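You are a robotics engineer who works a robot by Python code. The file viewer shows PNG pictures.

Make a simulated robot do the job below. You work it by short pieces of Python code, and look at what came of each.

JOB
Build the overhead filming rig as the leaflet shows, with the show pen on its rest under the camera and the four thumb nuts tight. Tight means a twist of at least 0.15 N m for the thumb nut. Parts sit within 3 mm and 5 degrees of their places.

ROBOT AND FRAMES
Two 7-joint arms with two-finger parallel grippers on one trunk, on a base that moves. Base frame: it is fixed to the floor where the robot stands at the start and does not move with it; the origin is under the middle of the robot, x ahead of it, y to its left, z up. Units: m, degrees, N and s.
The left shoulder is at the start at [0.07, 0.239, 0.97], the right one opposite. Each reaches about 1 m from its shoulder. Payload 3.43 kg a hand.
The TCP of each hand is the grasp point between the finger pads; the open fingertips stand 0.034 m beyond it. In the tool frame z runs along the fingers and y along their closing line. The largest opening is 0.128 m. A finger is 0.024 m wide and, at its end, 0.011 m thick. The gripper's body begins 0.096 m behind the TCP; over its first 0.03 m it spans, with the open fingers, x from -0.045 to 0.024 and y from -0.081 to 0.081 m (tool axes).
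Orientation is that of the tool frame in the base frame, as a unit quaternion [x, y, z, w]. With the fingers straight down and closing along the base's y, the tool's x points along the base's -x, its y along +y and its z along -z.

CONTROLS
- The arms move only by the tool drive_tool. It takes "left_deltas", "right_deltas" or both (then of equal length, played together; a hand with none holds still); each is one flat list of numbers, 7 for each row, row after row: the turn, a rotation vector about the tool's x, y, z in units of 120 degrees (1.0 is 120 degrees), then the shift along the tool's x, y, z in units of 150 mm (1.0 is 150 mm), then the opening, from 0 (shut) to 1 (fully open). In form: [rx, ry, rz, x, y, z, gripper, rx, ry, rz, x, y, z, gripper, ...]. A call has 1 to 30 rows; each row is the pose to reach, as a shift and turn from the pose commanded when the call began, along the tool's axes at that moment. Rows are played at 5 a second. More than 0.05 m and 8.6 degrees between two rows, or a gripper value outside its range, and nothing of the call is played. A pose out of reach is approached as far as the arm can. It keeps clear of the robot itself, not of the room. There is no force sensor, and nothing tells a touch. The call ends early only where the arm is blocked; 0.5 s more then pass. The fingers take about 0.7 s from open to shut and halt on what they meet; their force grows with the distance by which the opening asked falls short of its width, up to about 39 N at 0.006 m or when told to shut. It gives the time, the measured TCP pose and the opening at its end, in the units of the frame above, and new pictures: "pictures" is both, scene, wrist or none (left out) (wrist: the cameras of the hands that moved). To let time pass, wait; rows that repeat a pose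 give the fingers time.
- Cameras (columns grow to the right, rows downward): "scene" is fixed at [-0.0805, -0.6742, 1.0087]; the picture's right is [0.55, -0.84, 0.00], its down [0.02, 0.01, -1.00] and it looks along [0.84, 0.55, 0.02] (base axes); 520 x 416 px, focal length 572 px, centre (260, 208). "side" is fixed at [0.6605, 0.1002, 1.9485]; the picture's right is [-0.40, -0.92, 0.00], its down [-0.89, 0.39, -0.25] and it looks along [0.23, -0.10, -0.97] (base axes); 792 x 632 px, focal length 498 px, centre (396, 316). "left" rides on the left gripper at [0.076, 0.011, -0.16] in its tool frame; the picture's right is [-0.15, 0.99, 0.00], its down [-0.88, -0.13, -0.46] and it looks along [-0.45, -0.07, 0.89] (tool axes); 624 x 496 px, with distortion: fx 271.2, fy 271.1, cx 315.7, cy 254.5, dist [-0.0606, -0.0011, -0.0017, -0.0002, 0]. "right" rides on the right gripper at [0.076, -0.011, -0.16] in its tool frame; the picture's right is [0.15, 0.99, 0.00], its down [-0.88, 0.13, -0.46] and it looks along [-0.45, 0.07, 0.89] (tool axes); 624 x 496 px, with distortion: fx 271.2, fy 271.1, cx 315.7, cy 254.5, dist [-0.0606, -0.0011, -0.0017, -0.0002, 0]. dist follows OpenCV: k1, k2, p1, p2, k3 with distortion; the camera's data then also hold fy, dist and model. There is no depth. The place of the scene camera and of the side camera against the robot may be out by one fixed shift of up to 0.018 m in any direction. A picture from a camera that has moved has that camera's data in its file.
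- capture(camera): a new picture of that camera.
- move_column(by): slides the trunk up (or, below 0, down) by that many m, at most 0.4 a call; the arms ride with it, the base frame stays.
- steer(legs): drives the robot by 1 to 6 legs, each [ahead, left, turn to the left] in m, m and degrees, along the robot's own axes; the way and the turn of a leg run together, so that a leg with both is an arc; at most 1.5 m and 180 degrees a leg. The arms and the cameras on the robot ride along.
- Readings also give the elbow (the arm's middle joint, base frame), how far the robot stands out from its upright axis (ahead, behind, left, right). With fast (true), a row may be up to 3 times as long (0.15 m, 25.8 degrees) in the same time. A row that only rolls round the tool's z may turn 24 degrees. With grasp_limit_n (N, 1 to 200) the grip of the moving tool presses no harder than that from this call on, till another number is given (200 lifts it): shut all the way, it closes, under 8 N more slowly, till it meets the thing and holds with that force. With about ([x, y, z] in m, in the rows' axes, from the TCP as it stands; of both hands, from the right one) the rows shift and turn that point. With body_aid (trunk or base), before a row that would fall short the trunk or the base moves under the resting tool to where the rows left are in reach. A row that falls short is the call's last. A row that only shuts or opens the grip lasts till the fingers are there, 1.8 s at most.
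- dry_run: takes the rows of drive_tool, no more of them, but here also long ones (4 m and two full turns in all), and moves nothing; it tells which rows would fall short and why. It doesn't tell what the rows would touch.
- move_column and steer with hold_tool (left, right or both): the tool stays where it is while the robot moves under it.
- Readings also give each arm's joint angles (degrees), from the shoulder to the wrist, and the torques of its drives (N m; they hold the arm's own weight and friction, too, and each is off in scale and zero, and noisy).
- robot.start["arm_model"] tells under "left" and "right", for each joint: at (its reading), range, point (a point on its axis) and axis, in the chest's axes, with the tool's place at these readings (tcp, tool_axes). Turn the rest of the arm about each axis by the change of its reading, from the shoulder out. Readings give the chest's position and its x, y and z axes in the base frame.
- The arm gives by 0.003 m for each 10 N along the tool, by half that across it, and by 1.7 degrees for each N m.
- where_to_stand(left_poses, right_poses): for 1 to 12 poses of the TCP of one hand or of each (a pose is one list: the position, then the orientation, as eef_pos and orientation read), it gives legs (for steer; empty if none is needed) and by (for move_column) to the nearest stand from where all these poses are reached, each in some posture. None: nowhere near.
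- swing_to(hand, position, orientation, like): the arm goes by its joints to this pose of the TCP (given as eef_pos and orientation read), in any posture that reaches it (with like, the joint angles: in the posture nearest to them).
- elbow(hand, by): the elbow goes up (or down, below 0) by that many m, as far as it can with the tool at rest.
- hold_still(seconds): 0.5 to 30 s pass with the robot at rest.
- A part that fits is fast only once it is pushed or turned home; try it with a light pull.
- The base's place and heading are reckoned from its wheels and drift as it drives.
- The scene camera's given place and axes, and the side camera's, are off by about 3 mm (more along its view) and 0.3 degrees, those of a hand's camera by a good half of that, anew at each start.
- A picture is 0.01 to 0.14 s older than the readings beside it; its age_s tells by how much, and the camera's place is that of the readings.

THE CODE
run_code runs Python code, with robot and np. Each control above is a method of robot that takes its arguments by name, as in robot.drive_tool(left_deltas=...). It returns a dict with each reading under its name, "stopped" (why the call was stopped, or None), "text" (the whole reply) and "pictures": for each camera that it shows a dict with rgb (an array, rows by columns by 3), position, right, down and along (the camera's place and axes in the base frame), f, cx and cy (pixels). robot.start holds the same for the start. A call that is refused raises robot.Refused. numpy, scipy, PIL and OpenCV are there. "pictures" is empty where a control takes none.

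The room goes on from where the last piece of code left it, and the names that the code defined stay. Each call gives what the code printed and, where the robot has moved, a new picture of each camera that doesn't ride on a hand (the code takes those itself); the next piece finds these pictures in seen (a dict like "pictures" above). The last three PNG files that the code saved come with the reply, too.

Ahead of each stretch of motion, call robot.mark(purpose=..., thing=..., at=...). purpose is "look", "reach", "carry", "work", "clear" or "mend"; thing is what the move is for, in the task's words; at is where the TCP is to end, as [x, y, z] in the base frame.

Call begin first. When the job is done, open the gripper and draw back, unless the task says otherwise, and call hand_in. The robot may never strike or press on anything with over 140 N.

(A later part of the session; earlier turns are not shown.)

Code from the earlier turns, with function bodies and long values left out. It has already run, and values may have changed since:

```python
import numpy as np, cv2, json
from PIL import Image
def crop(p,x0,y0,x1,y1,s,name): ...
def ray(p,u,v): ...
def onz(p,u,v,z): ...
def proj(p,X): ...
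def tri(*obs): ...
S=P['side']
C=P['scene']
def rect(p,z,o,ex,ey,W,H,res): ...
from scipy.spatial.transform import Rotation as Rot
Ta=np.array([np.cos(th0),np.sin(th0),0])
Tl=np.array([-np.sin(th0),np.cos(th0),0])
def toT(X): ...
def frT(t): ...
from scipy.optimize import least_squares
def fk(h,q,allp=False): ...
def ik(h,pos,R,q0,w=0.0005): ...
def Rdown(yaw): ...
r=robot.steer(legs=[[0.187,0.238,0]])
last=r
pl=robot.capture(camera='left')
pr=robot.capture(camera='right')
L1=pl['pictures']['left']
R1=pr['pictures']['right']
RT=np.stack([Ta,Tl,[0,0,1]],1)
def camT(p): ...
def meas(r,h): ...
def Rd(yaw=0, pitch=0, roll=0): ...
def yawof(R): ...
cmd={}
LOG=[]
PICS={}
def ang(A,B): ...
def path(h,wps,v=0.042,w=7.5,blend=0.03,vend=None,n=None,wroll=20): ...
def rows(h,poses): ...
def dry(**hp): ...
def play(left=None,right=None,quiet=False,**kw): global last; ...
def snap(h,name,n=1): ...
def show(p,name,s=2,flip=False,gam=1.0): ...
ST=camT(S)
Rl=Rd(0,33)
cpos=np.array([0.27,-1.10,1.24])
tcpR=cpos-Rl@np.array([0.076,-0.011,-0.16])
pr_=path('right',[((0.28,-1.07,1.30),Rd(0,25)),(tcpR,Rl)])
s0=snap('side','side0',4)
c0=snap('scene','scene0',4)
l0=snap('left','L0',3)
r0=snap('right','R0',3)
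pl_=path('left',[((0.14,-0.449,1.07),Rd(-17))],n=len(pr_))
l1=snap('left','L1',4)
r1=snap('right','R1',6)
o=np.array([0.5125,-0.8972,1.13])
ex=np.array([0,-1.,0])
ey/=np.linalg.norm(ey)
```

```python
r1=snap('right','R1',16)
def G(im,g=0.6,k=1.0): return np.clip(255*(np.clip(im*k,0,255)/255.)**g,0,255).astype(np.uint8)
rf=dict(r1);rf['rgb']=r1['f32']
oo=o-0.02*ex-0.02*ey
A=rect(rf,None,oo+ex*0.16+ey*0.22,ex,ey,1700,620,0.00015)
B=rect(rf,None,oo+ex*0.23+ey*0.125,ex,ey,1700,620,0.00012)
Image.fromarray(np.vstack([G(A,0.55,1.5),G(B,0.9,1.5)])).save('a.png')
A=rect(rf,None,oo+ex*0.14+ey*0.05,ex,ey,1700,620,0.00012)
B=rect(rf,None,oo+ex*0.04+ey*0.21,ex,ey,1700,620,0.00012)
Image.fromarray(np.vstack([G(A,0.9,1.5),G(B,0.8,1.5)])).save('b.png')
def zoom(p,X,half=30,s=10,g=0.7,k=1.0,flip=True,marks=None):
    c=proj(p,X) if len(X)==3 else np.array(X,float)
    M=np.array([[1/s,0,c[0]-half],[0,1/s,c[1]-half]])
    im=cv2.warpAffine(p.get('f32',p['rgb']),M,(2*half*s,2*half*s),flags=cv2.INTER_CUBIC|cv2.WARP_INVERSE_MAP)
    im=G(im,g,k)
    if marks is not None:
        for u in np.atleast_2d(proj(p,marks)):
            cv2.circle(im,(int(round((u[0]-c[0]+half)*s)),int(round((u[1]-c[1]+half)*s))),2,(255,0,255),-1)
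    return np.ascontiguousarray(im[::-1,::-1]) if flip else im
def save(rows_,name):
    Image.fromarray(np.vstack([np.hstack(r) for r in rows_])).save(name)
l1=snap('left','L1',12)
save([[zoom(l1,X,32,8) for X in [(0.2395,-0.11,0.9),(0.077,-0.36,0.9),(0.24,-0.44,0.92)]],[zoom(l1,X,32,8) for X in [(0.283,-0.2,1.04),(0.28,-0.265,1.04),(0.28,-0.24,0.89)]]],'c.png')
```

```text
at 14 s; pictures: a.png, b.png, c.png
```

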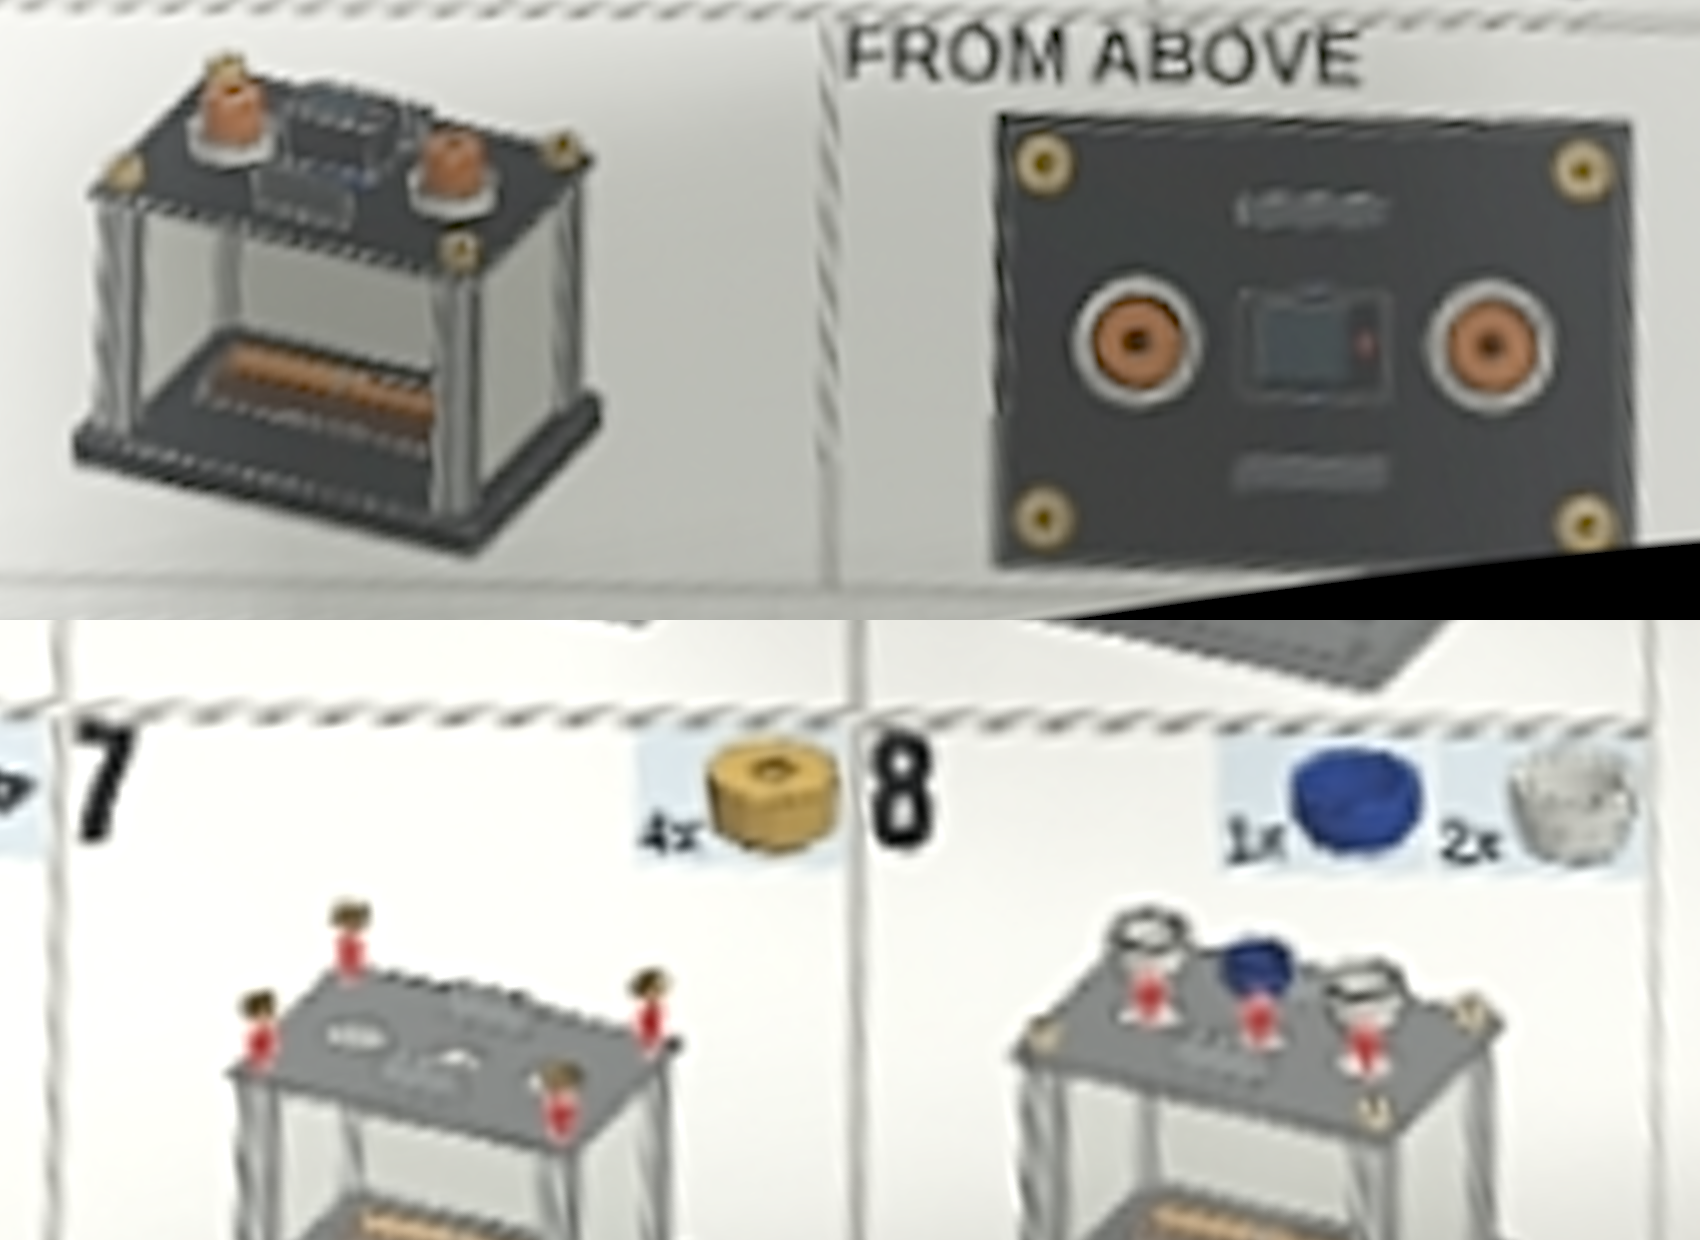

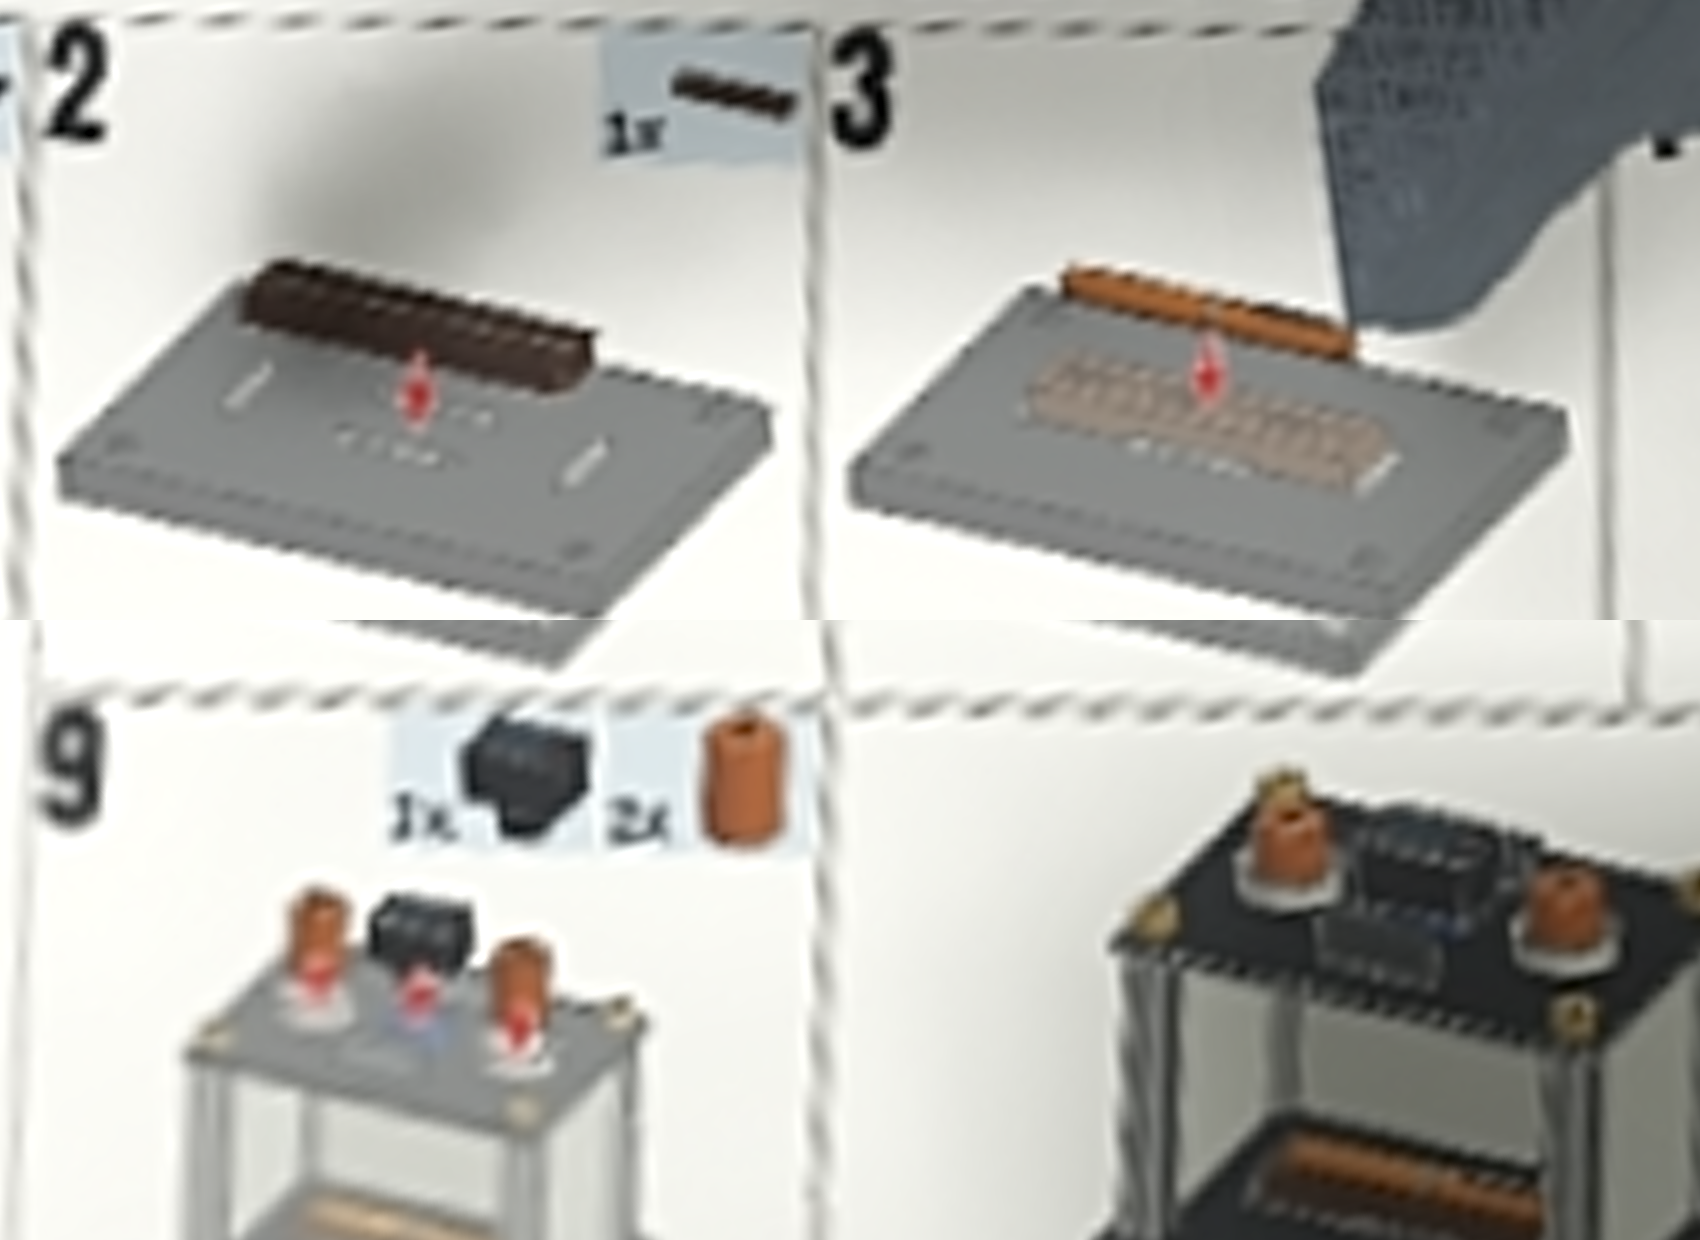

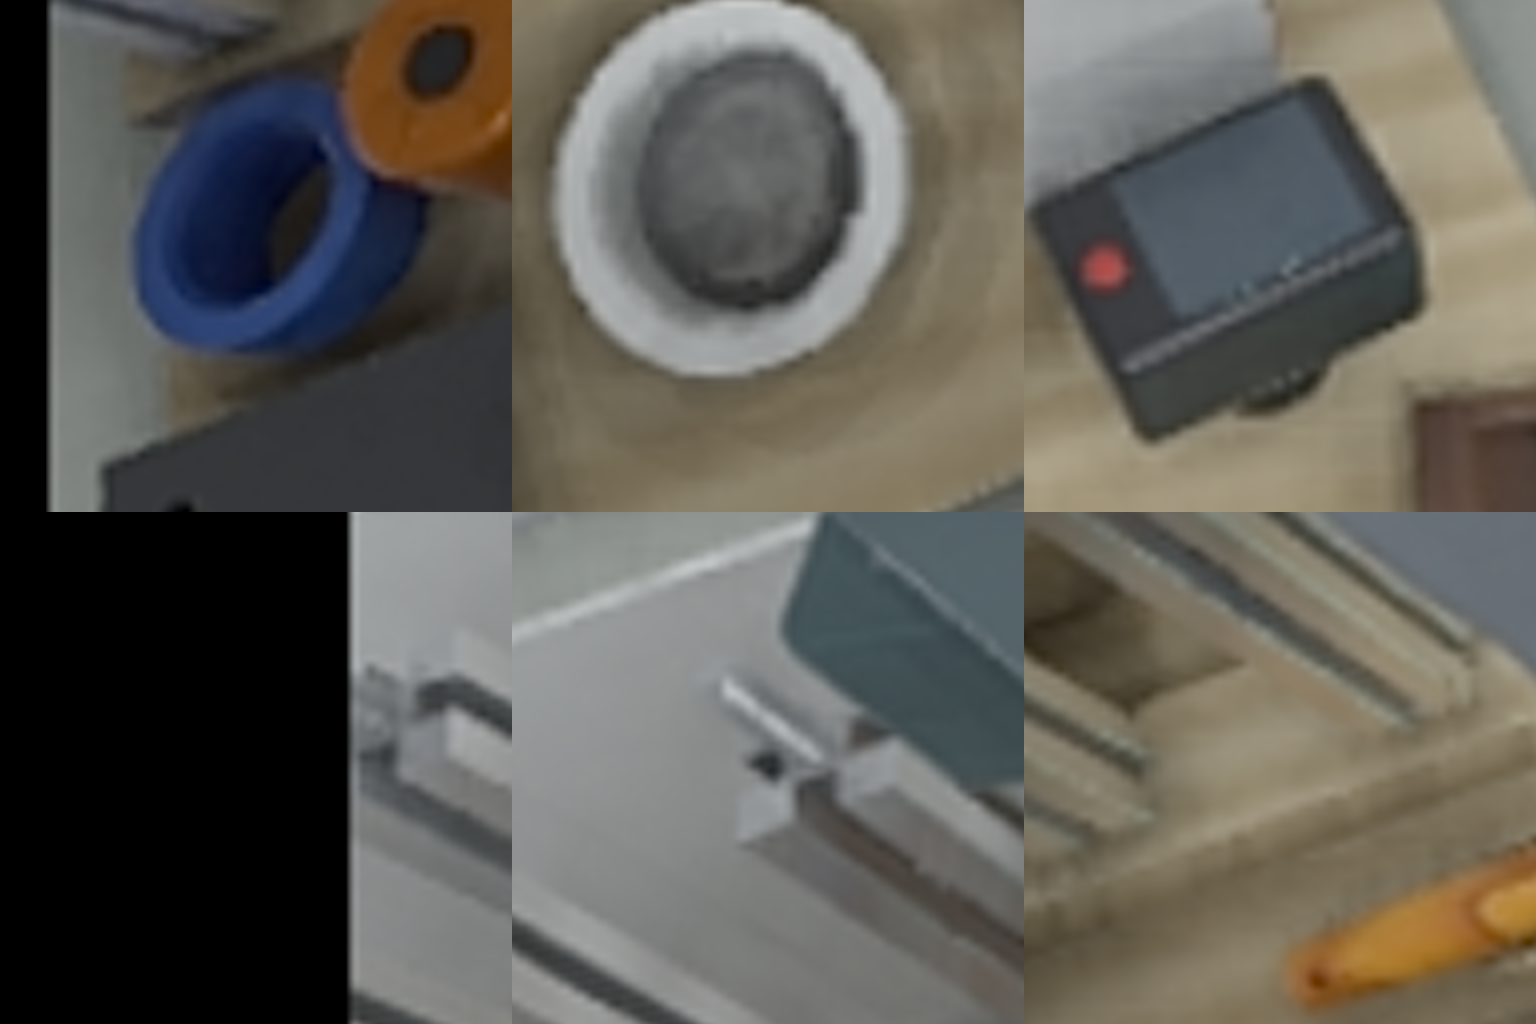

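```python
from scipy.ndimage import map_coordinates, gaussian_filter
def grid(p,u0,v0,u1,v1,s=8,g=0.7,k=1.0,step=10,pts=None,lines=None):
    M=np.array([[1/s,0,u0],[0,1/s,v0]])
    im=G(cv2.warpAffine(p.get('f32',p['rgb']),M,(int((u1-u0)*s),int((v1-v0)*s)),flags=cv2.INTER_CUBIC|cv2.WARP_INVERSE_MAP),g,k)
    im=np.ascontiguousarray(im)
    if step:
        for u in range(int(np.ceil(u0/step))*step,int(u1),step):
            x=int((u-u0)*s); cv2.line(im,(x,0),(x,8),(255,255,0),1); cv2.putText(im,str(u),(x+1,20),0,0.4,(255,255,0),1)
            for v in range(int(np.ceil(v0/step))*step,int(v1),step): cv2.circle(im,(x,int((v-v0)*s)),1,(255,255,0),-1)
        for v in range(int(np.ceil(v0/step))*step,int(v1),step):
            y=int((v-v0)*s); cv2.line(im,(0,y),(8,y),(255,255,0),1); cv2.putText(im,str(v),(10,y+4),0,0.4,(255,255,0),1)
    if pts is not None:
        pts=np.atleast_2d(np.array(pts,float))
        uv=np.atleast_2d(proj(p,pts)) if pts.shape[1]==3 else pts
        for u in uv: cv2.circle(im,(int(round((u[0]-u0)*s)),int(round((u[1]-v0)*s))),1,(255,0,255),-1)
    return im
def pad(ims):
    H=max(i.shape[0] for i in ims); return np.hstack([np.pad(i,((0,H-i.shape[0]),(0,4),(0,0))) for i in ims])
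def stack(rows_,name):
    rs=[pad(r) for r in rows_]; W=max(i.shape[1] for i in rs)
    Image.fromarray(np.vstack([np.pad(i,((0,4),(0,W-i.shape[1]),(0,0))) for i in rs])).save(name)
def around(p,X,m=12,size=750,**kw):
    uv=np.atleast_2d(proj(p,X)); u0,v0=np.floor(uv.min(0)-m); u1,v1=np.ceil(uv.max(0)+m)
    s=max(1,int(size/max(u1-u0,v1-v0))); kw.setdefault('pts',X)
    return grid(p,u0,v0,u1,v1,s,**kw)
def seg(A,B,n=12,m=0.1):
    A=np.array(A,float);B=np.array(B,float); t=np.linspace(m,1-m,n)[:,None]; d=(B-A)/np.linalg.norm(B-A)
    return np.hstack([A+t*(B-A),np.tile(d,(n,1))])
def circ(c,r,n=32,a0=0,a1=360):
    t=np.radians(np.linspace(a0,a1,n,endpoint=(a1-a0)%360!=0)); z=0*t
    return np.stack([c[0]+r*np.cos(t),c[1]+r*np.sin(t),c[2]+z,-np.sin(t),np.cos(t),z],1)
def xf(E,R,t): return np.hstack([E[:,:3]@R.T+t,E[:,3:]@R.T])
def Rz(d): return Rot.from_euler('z',d,degrees=True).as_matrix()
def rectE(hx,hy,z=0,n=12,m=0.1,sides=(0,1,2,3),c=(0,0)):
    Cn=[(-hx,-hy),(hx,-hy),(hx,hy),(-hx,hy)]  # side0: -y, 1: +x, 2: +y, 3: -x
    return np.vstack([seg((Cn[i][0]+c[0],Cn[i][1]+c[1],z),(Cn[(i+1)%4][0]+c[0],Cn[(i+1)%4][1]+c[1],z),n,m) for i in sides])
def findedges(p,E,rng=3,mode='abs',minG=3):
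    uv=np.atleast_2d(proj(p,E[:,:3])); t=np.atleast_2d(proj(p,E[:,:3]+1e-4*E[:,3:]))-uv; t/=np.linalg.norm(t,axis=1)[:,None]
    nrm=np.stack([t[:,1],-t[:,0]],1)
    if 'sm' not in p: p['sm']=gaussian_filter(255*(np.clip(p.get('f32',p['rgb']).astype(float),1,255)/255)**1.0,(0.5,0.5,0))
    s=np.arange(-rng-0.5,rng+0.51,0.1); prof=0
    for k in(-1,0,1):
        Q=uv[:,None,:]+s[None,:,None]*nrm[:,None,:]+k*0.8*t[:,None,:]
        prof=prof+np.stack([map_coordinates(p['sm'][...,c],[Q[...,1],Q[...,0]],order=1,mode='nearest') for c in range(3)],-1)/3
    gr=prof[:,10:]-prof[:,:-10]; sc=s[5:-5]
    g=np.linalg.norm(gr,axis=-1)/1.732 if mode=='abs' else (gr.mean(-1)*mode)
    g=gaussian_filter(g,(0,2.0)); gw=g*np.exp(-0.5*(sc/(rng*1.2))**2)
    j=gw.argmax(1); 
    for it in range(10):
        jl=np.clip(j-1,0,len(sc)-1); jr=np.clip(j+1,0,len(sc)-1); I=np.arange(len(j))
        j=np.where(g[I,jr]>g[I,j],jr,np.where(g[I,jl]>g[I,j],jl,j))
    H,W=p['rgb'].shape[:2]
    ok=(g[I,j]>minG)&(j>0)&(j<len(sc)-1)&(uv[:,0]>3)&(uv[:,0]<W-4)&(uv[:,1]>3)&(uv[:,1]<H-4)
    return uv+sc[j][:,None]*nrm,nrm,ok
def efit(x0,model,rngs=(4,2.5,1.5),prior=None,minG=3,verbose=True,sig=0.3):
    """model(x)-> list of (pic,E[,mode]); prior(x)-> residuals in sigmas"""
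    x=np.array(x0,float)
    for rng in rngs:
        obs=[findedges(m[0],m[1],rng,m[2] if len(m)>2 else 'abs',minG) for m in model(x)]
        def f(x):
            r=[((np.atleast_2d(proj(m[0],m[1][:,:3]))-o[0])*o[1]).sum(1)[o[2]]/sig for m,o in zip(model(x),obs)]
            r=np.concatenate(r); r=np.sign(r)*np.sqrt(2*np.log1p(r*r/2)) 
            return np.r_[r,prior(x)] if prior else r
        s=least_squares(f,x,x_scale='jac',diff_step=None); x=s.x
    if verbose:
        for m,o in zip(model(x),obs):
            r=((np.atleast_2d(proj(m[0],m[1][:,:3]))-o[0])*o[1]).sum(1)[o[2]]
            print(f'[{o[2].sum()}/{len(o[2])} med {np.median(np.abs(r)) if len(r) else -1:.2f}]',end=' ')
        try: print('\n sd',np.sqrt(np.diag(np.linalg.inv(s.jac.T@s.jac))))
        except Exception: print()
    return x
stack([[grid(l1,280,110,360,260,6),grid(l0,190,175,305,260,7)],[grid(l0,325,120,375,200,8),grid(r0,460,185,525,255,8)]],'a.png')
for h,p in(('left',l1),('right',r1),('left',l0)):
    P_,R_=p['meas']; print(h,R_.T@(p['position']-P_),R_.T@p['right'],R_.T@p['down'],R_.T@p['along'])
```

```text
left [ 0.075   0.0115 -0.1603] [-0.1455  0.9894 -0.0009] [-0.8805 -0.1301 -0.4558] [-0.4511 -0.0655  0.8901]
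right [ 0.0761 -0.01   -0.1595] [0.144  0.9896 0.0006] [-0.8801  0.1284 -0.457 ] [-0.4523  0.0652  0.8894]
left [ 0.0748  0.0113 -0.16  ] [-0.1468  0.9892  0.0003] [-0.8817 -0.1306 -0.4533] [-0.4484 -0.0669  0.8913]
at 14 s; pictures: a.png
```

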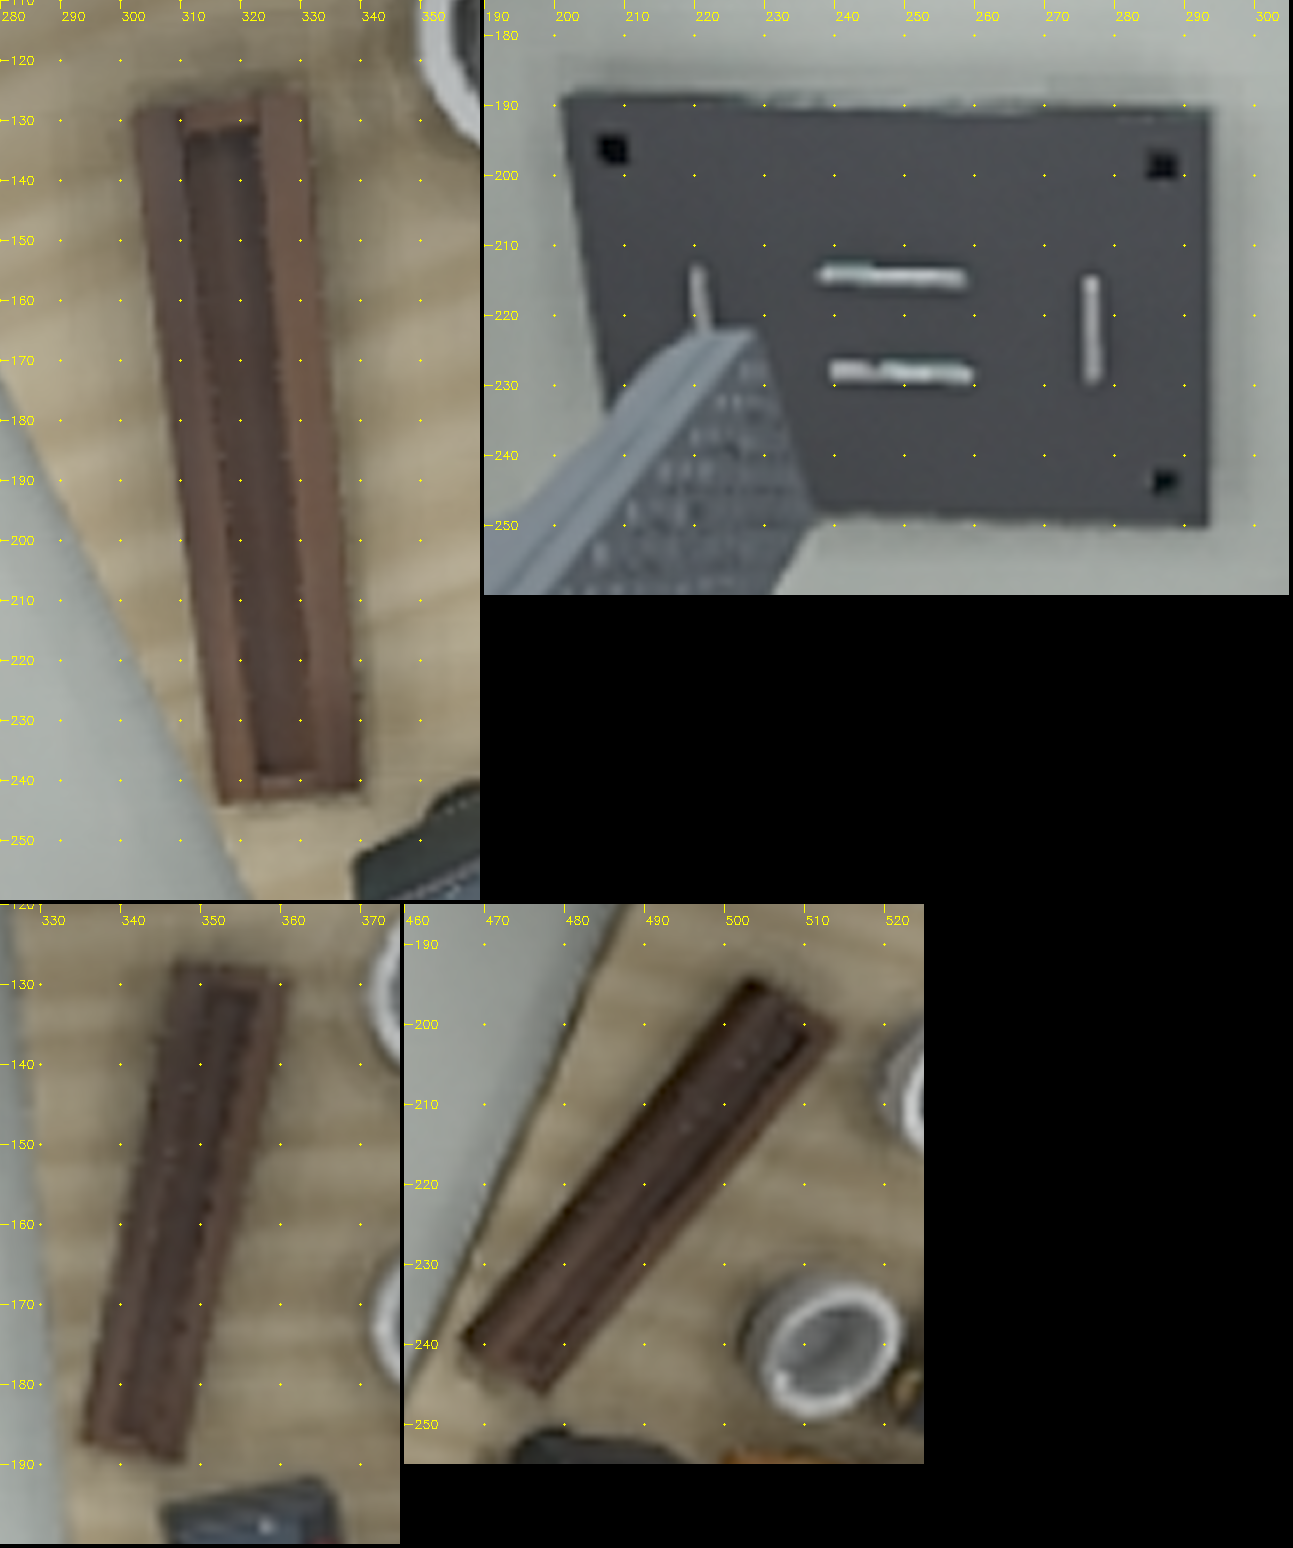

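```python
stack([[grid(l0,320,90,530,260,7)]],'a.png')
stack([[grid(r0,455,170,624,330,8)]],'b.png')
stack([[grid(s0,70,110,310,300,6)]],'c.png')
```

```text
at 14 s; pictures: a.png, b.png, c.png
```

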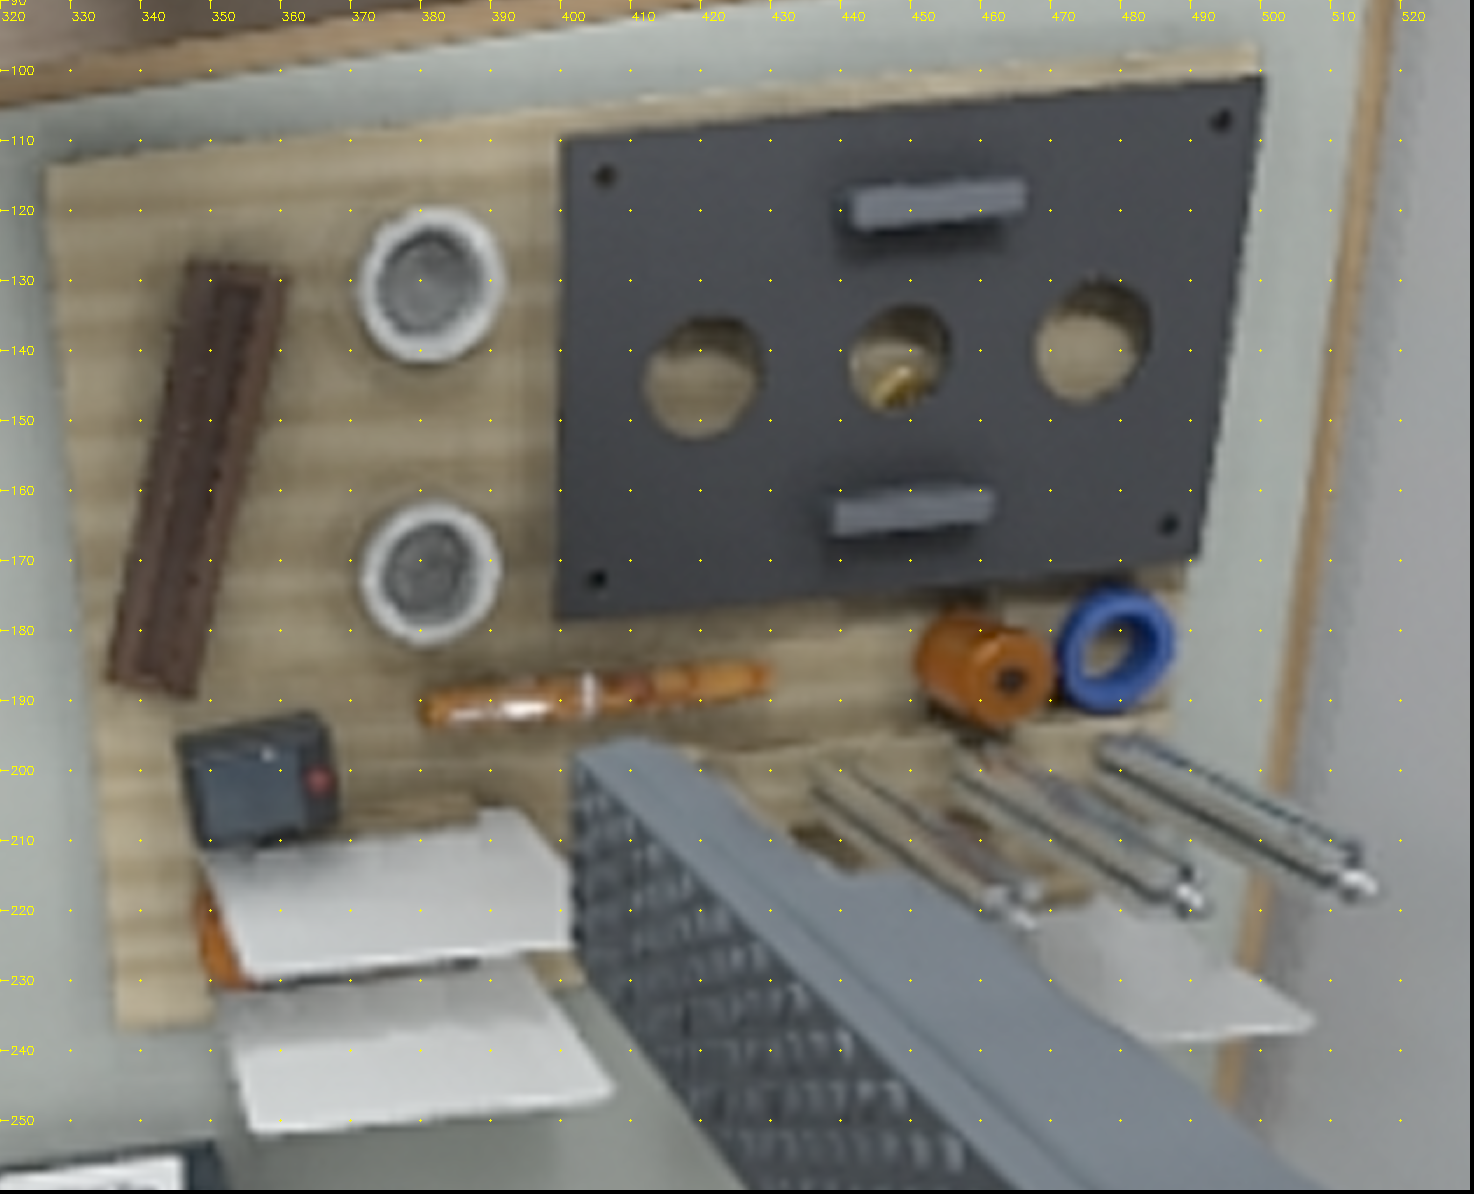

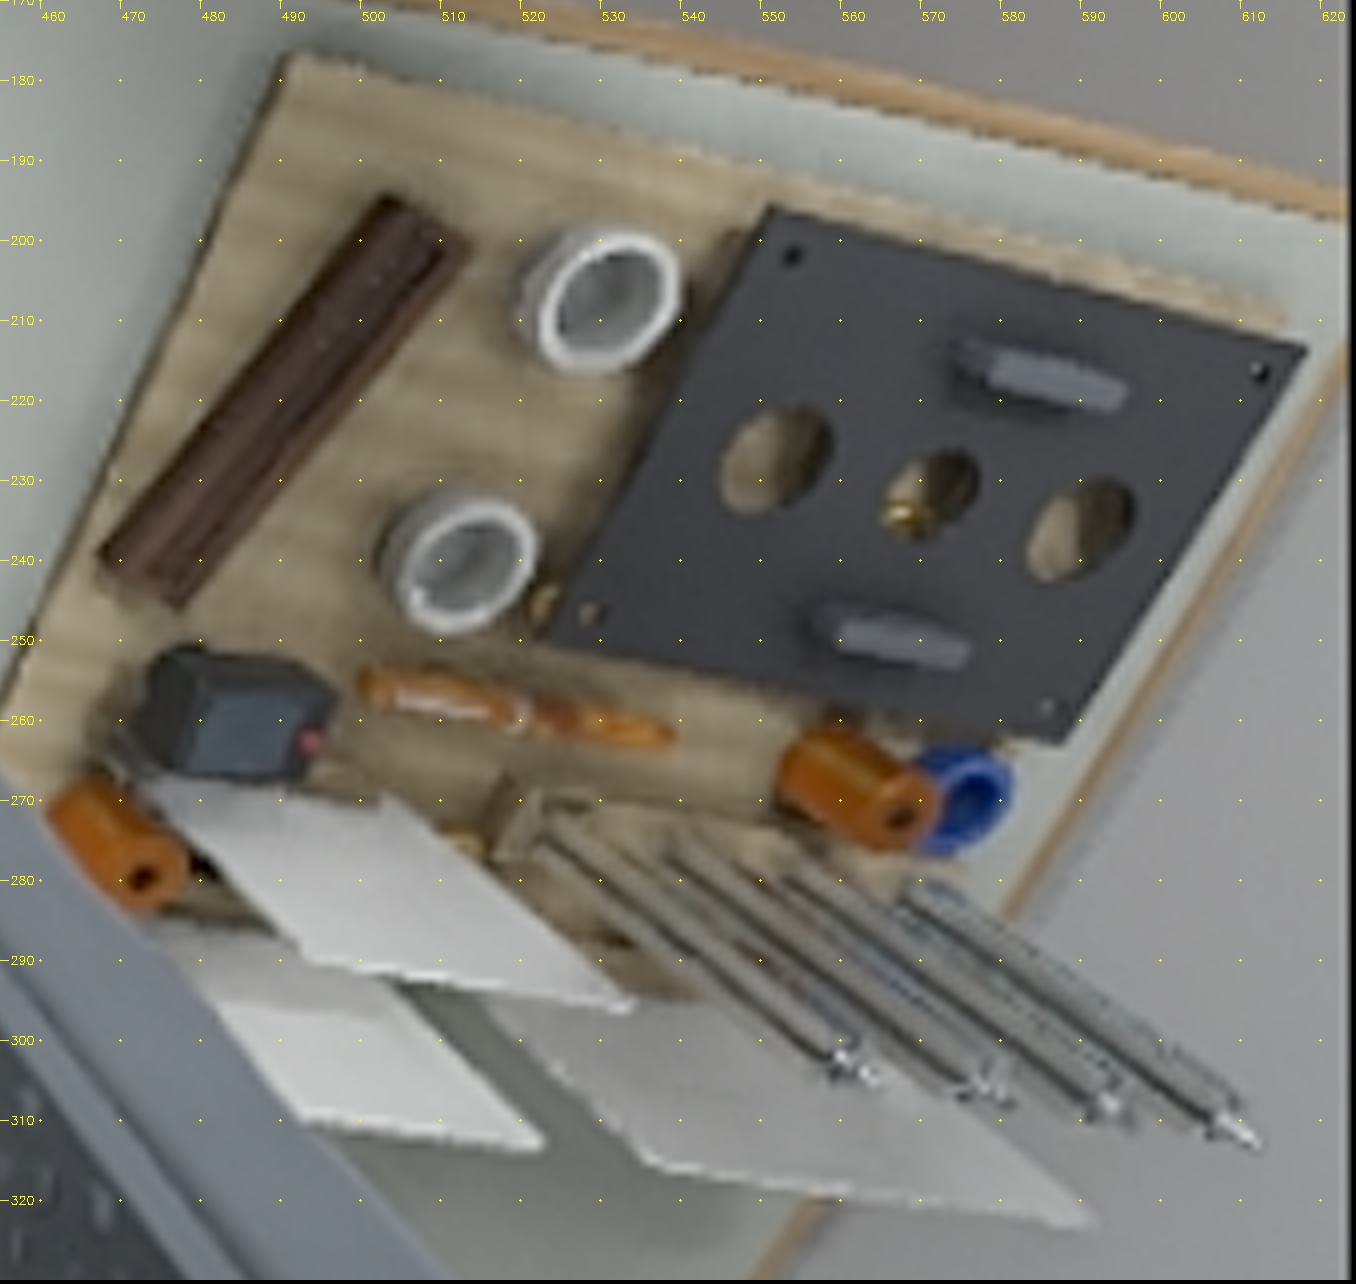

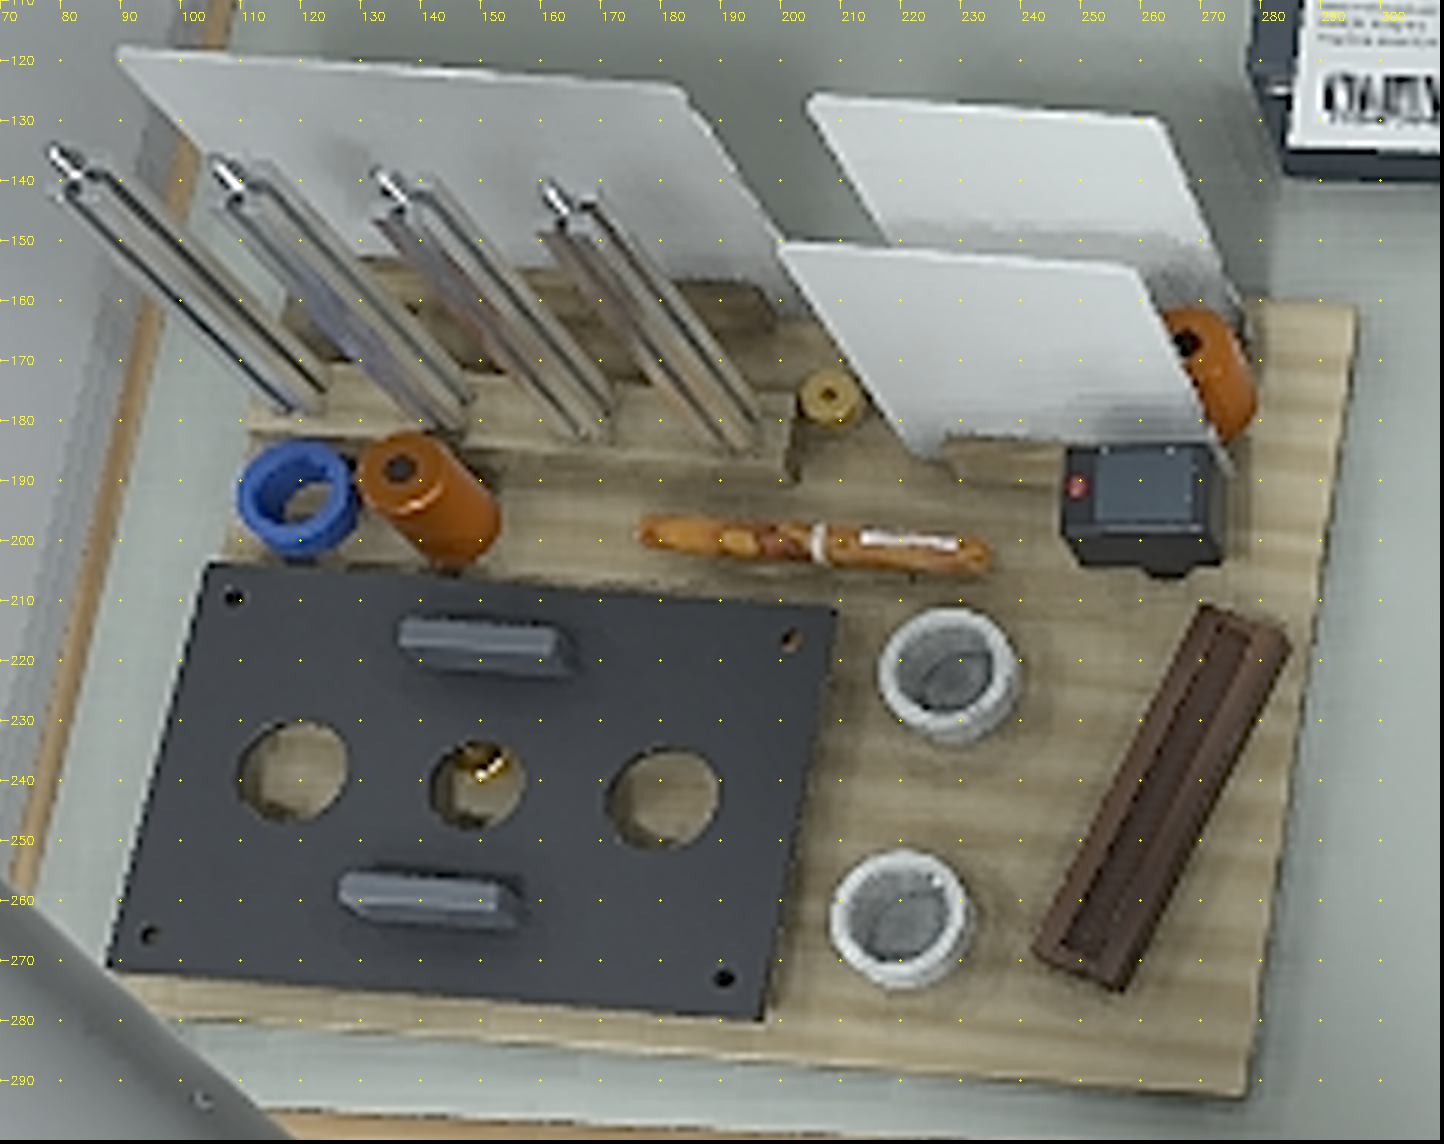

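```python
stack([[grid(l1,330,0,624,300,5)]],'a.png')
stack([[grid(c0,150,195,390,295,7)],[grid(l1,100,250,290,325,7),grid(r0,320,195,440,290,4)]],'b.png')
```

```text
at 14 s; pictures: a.png, b.png
```

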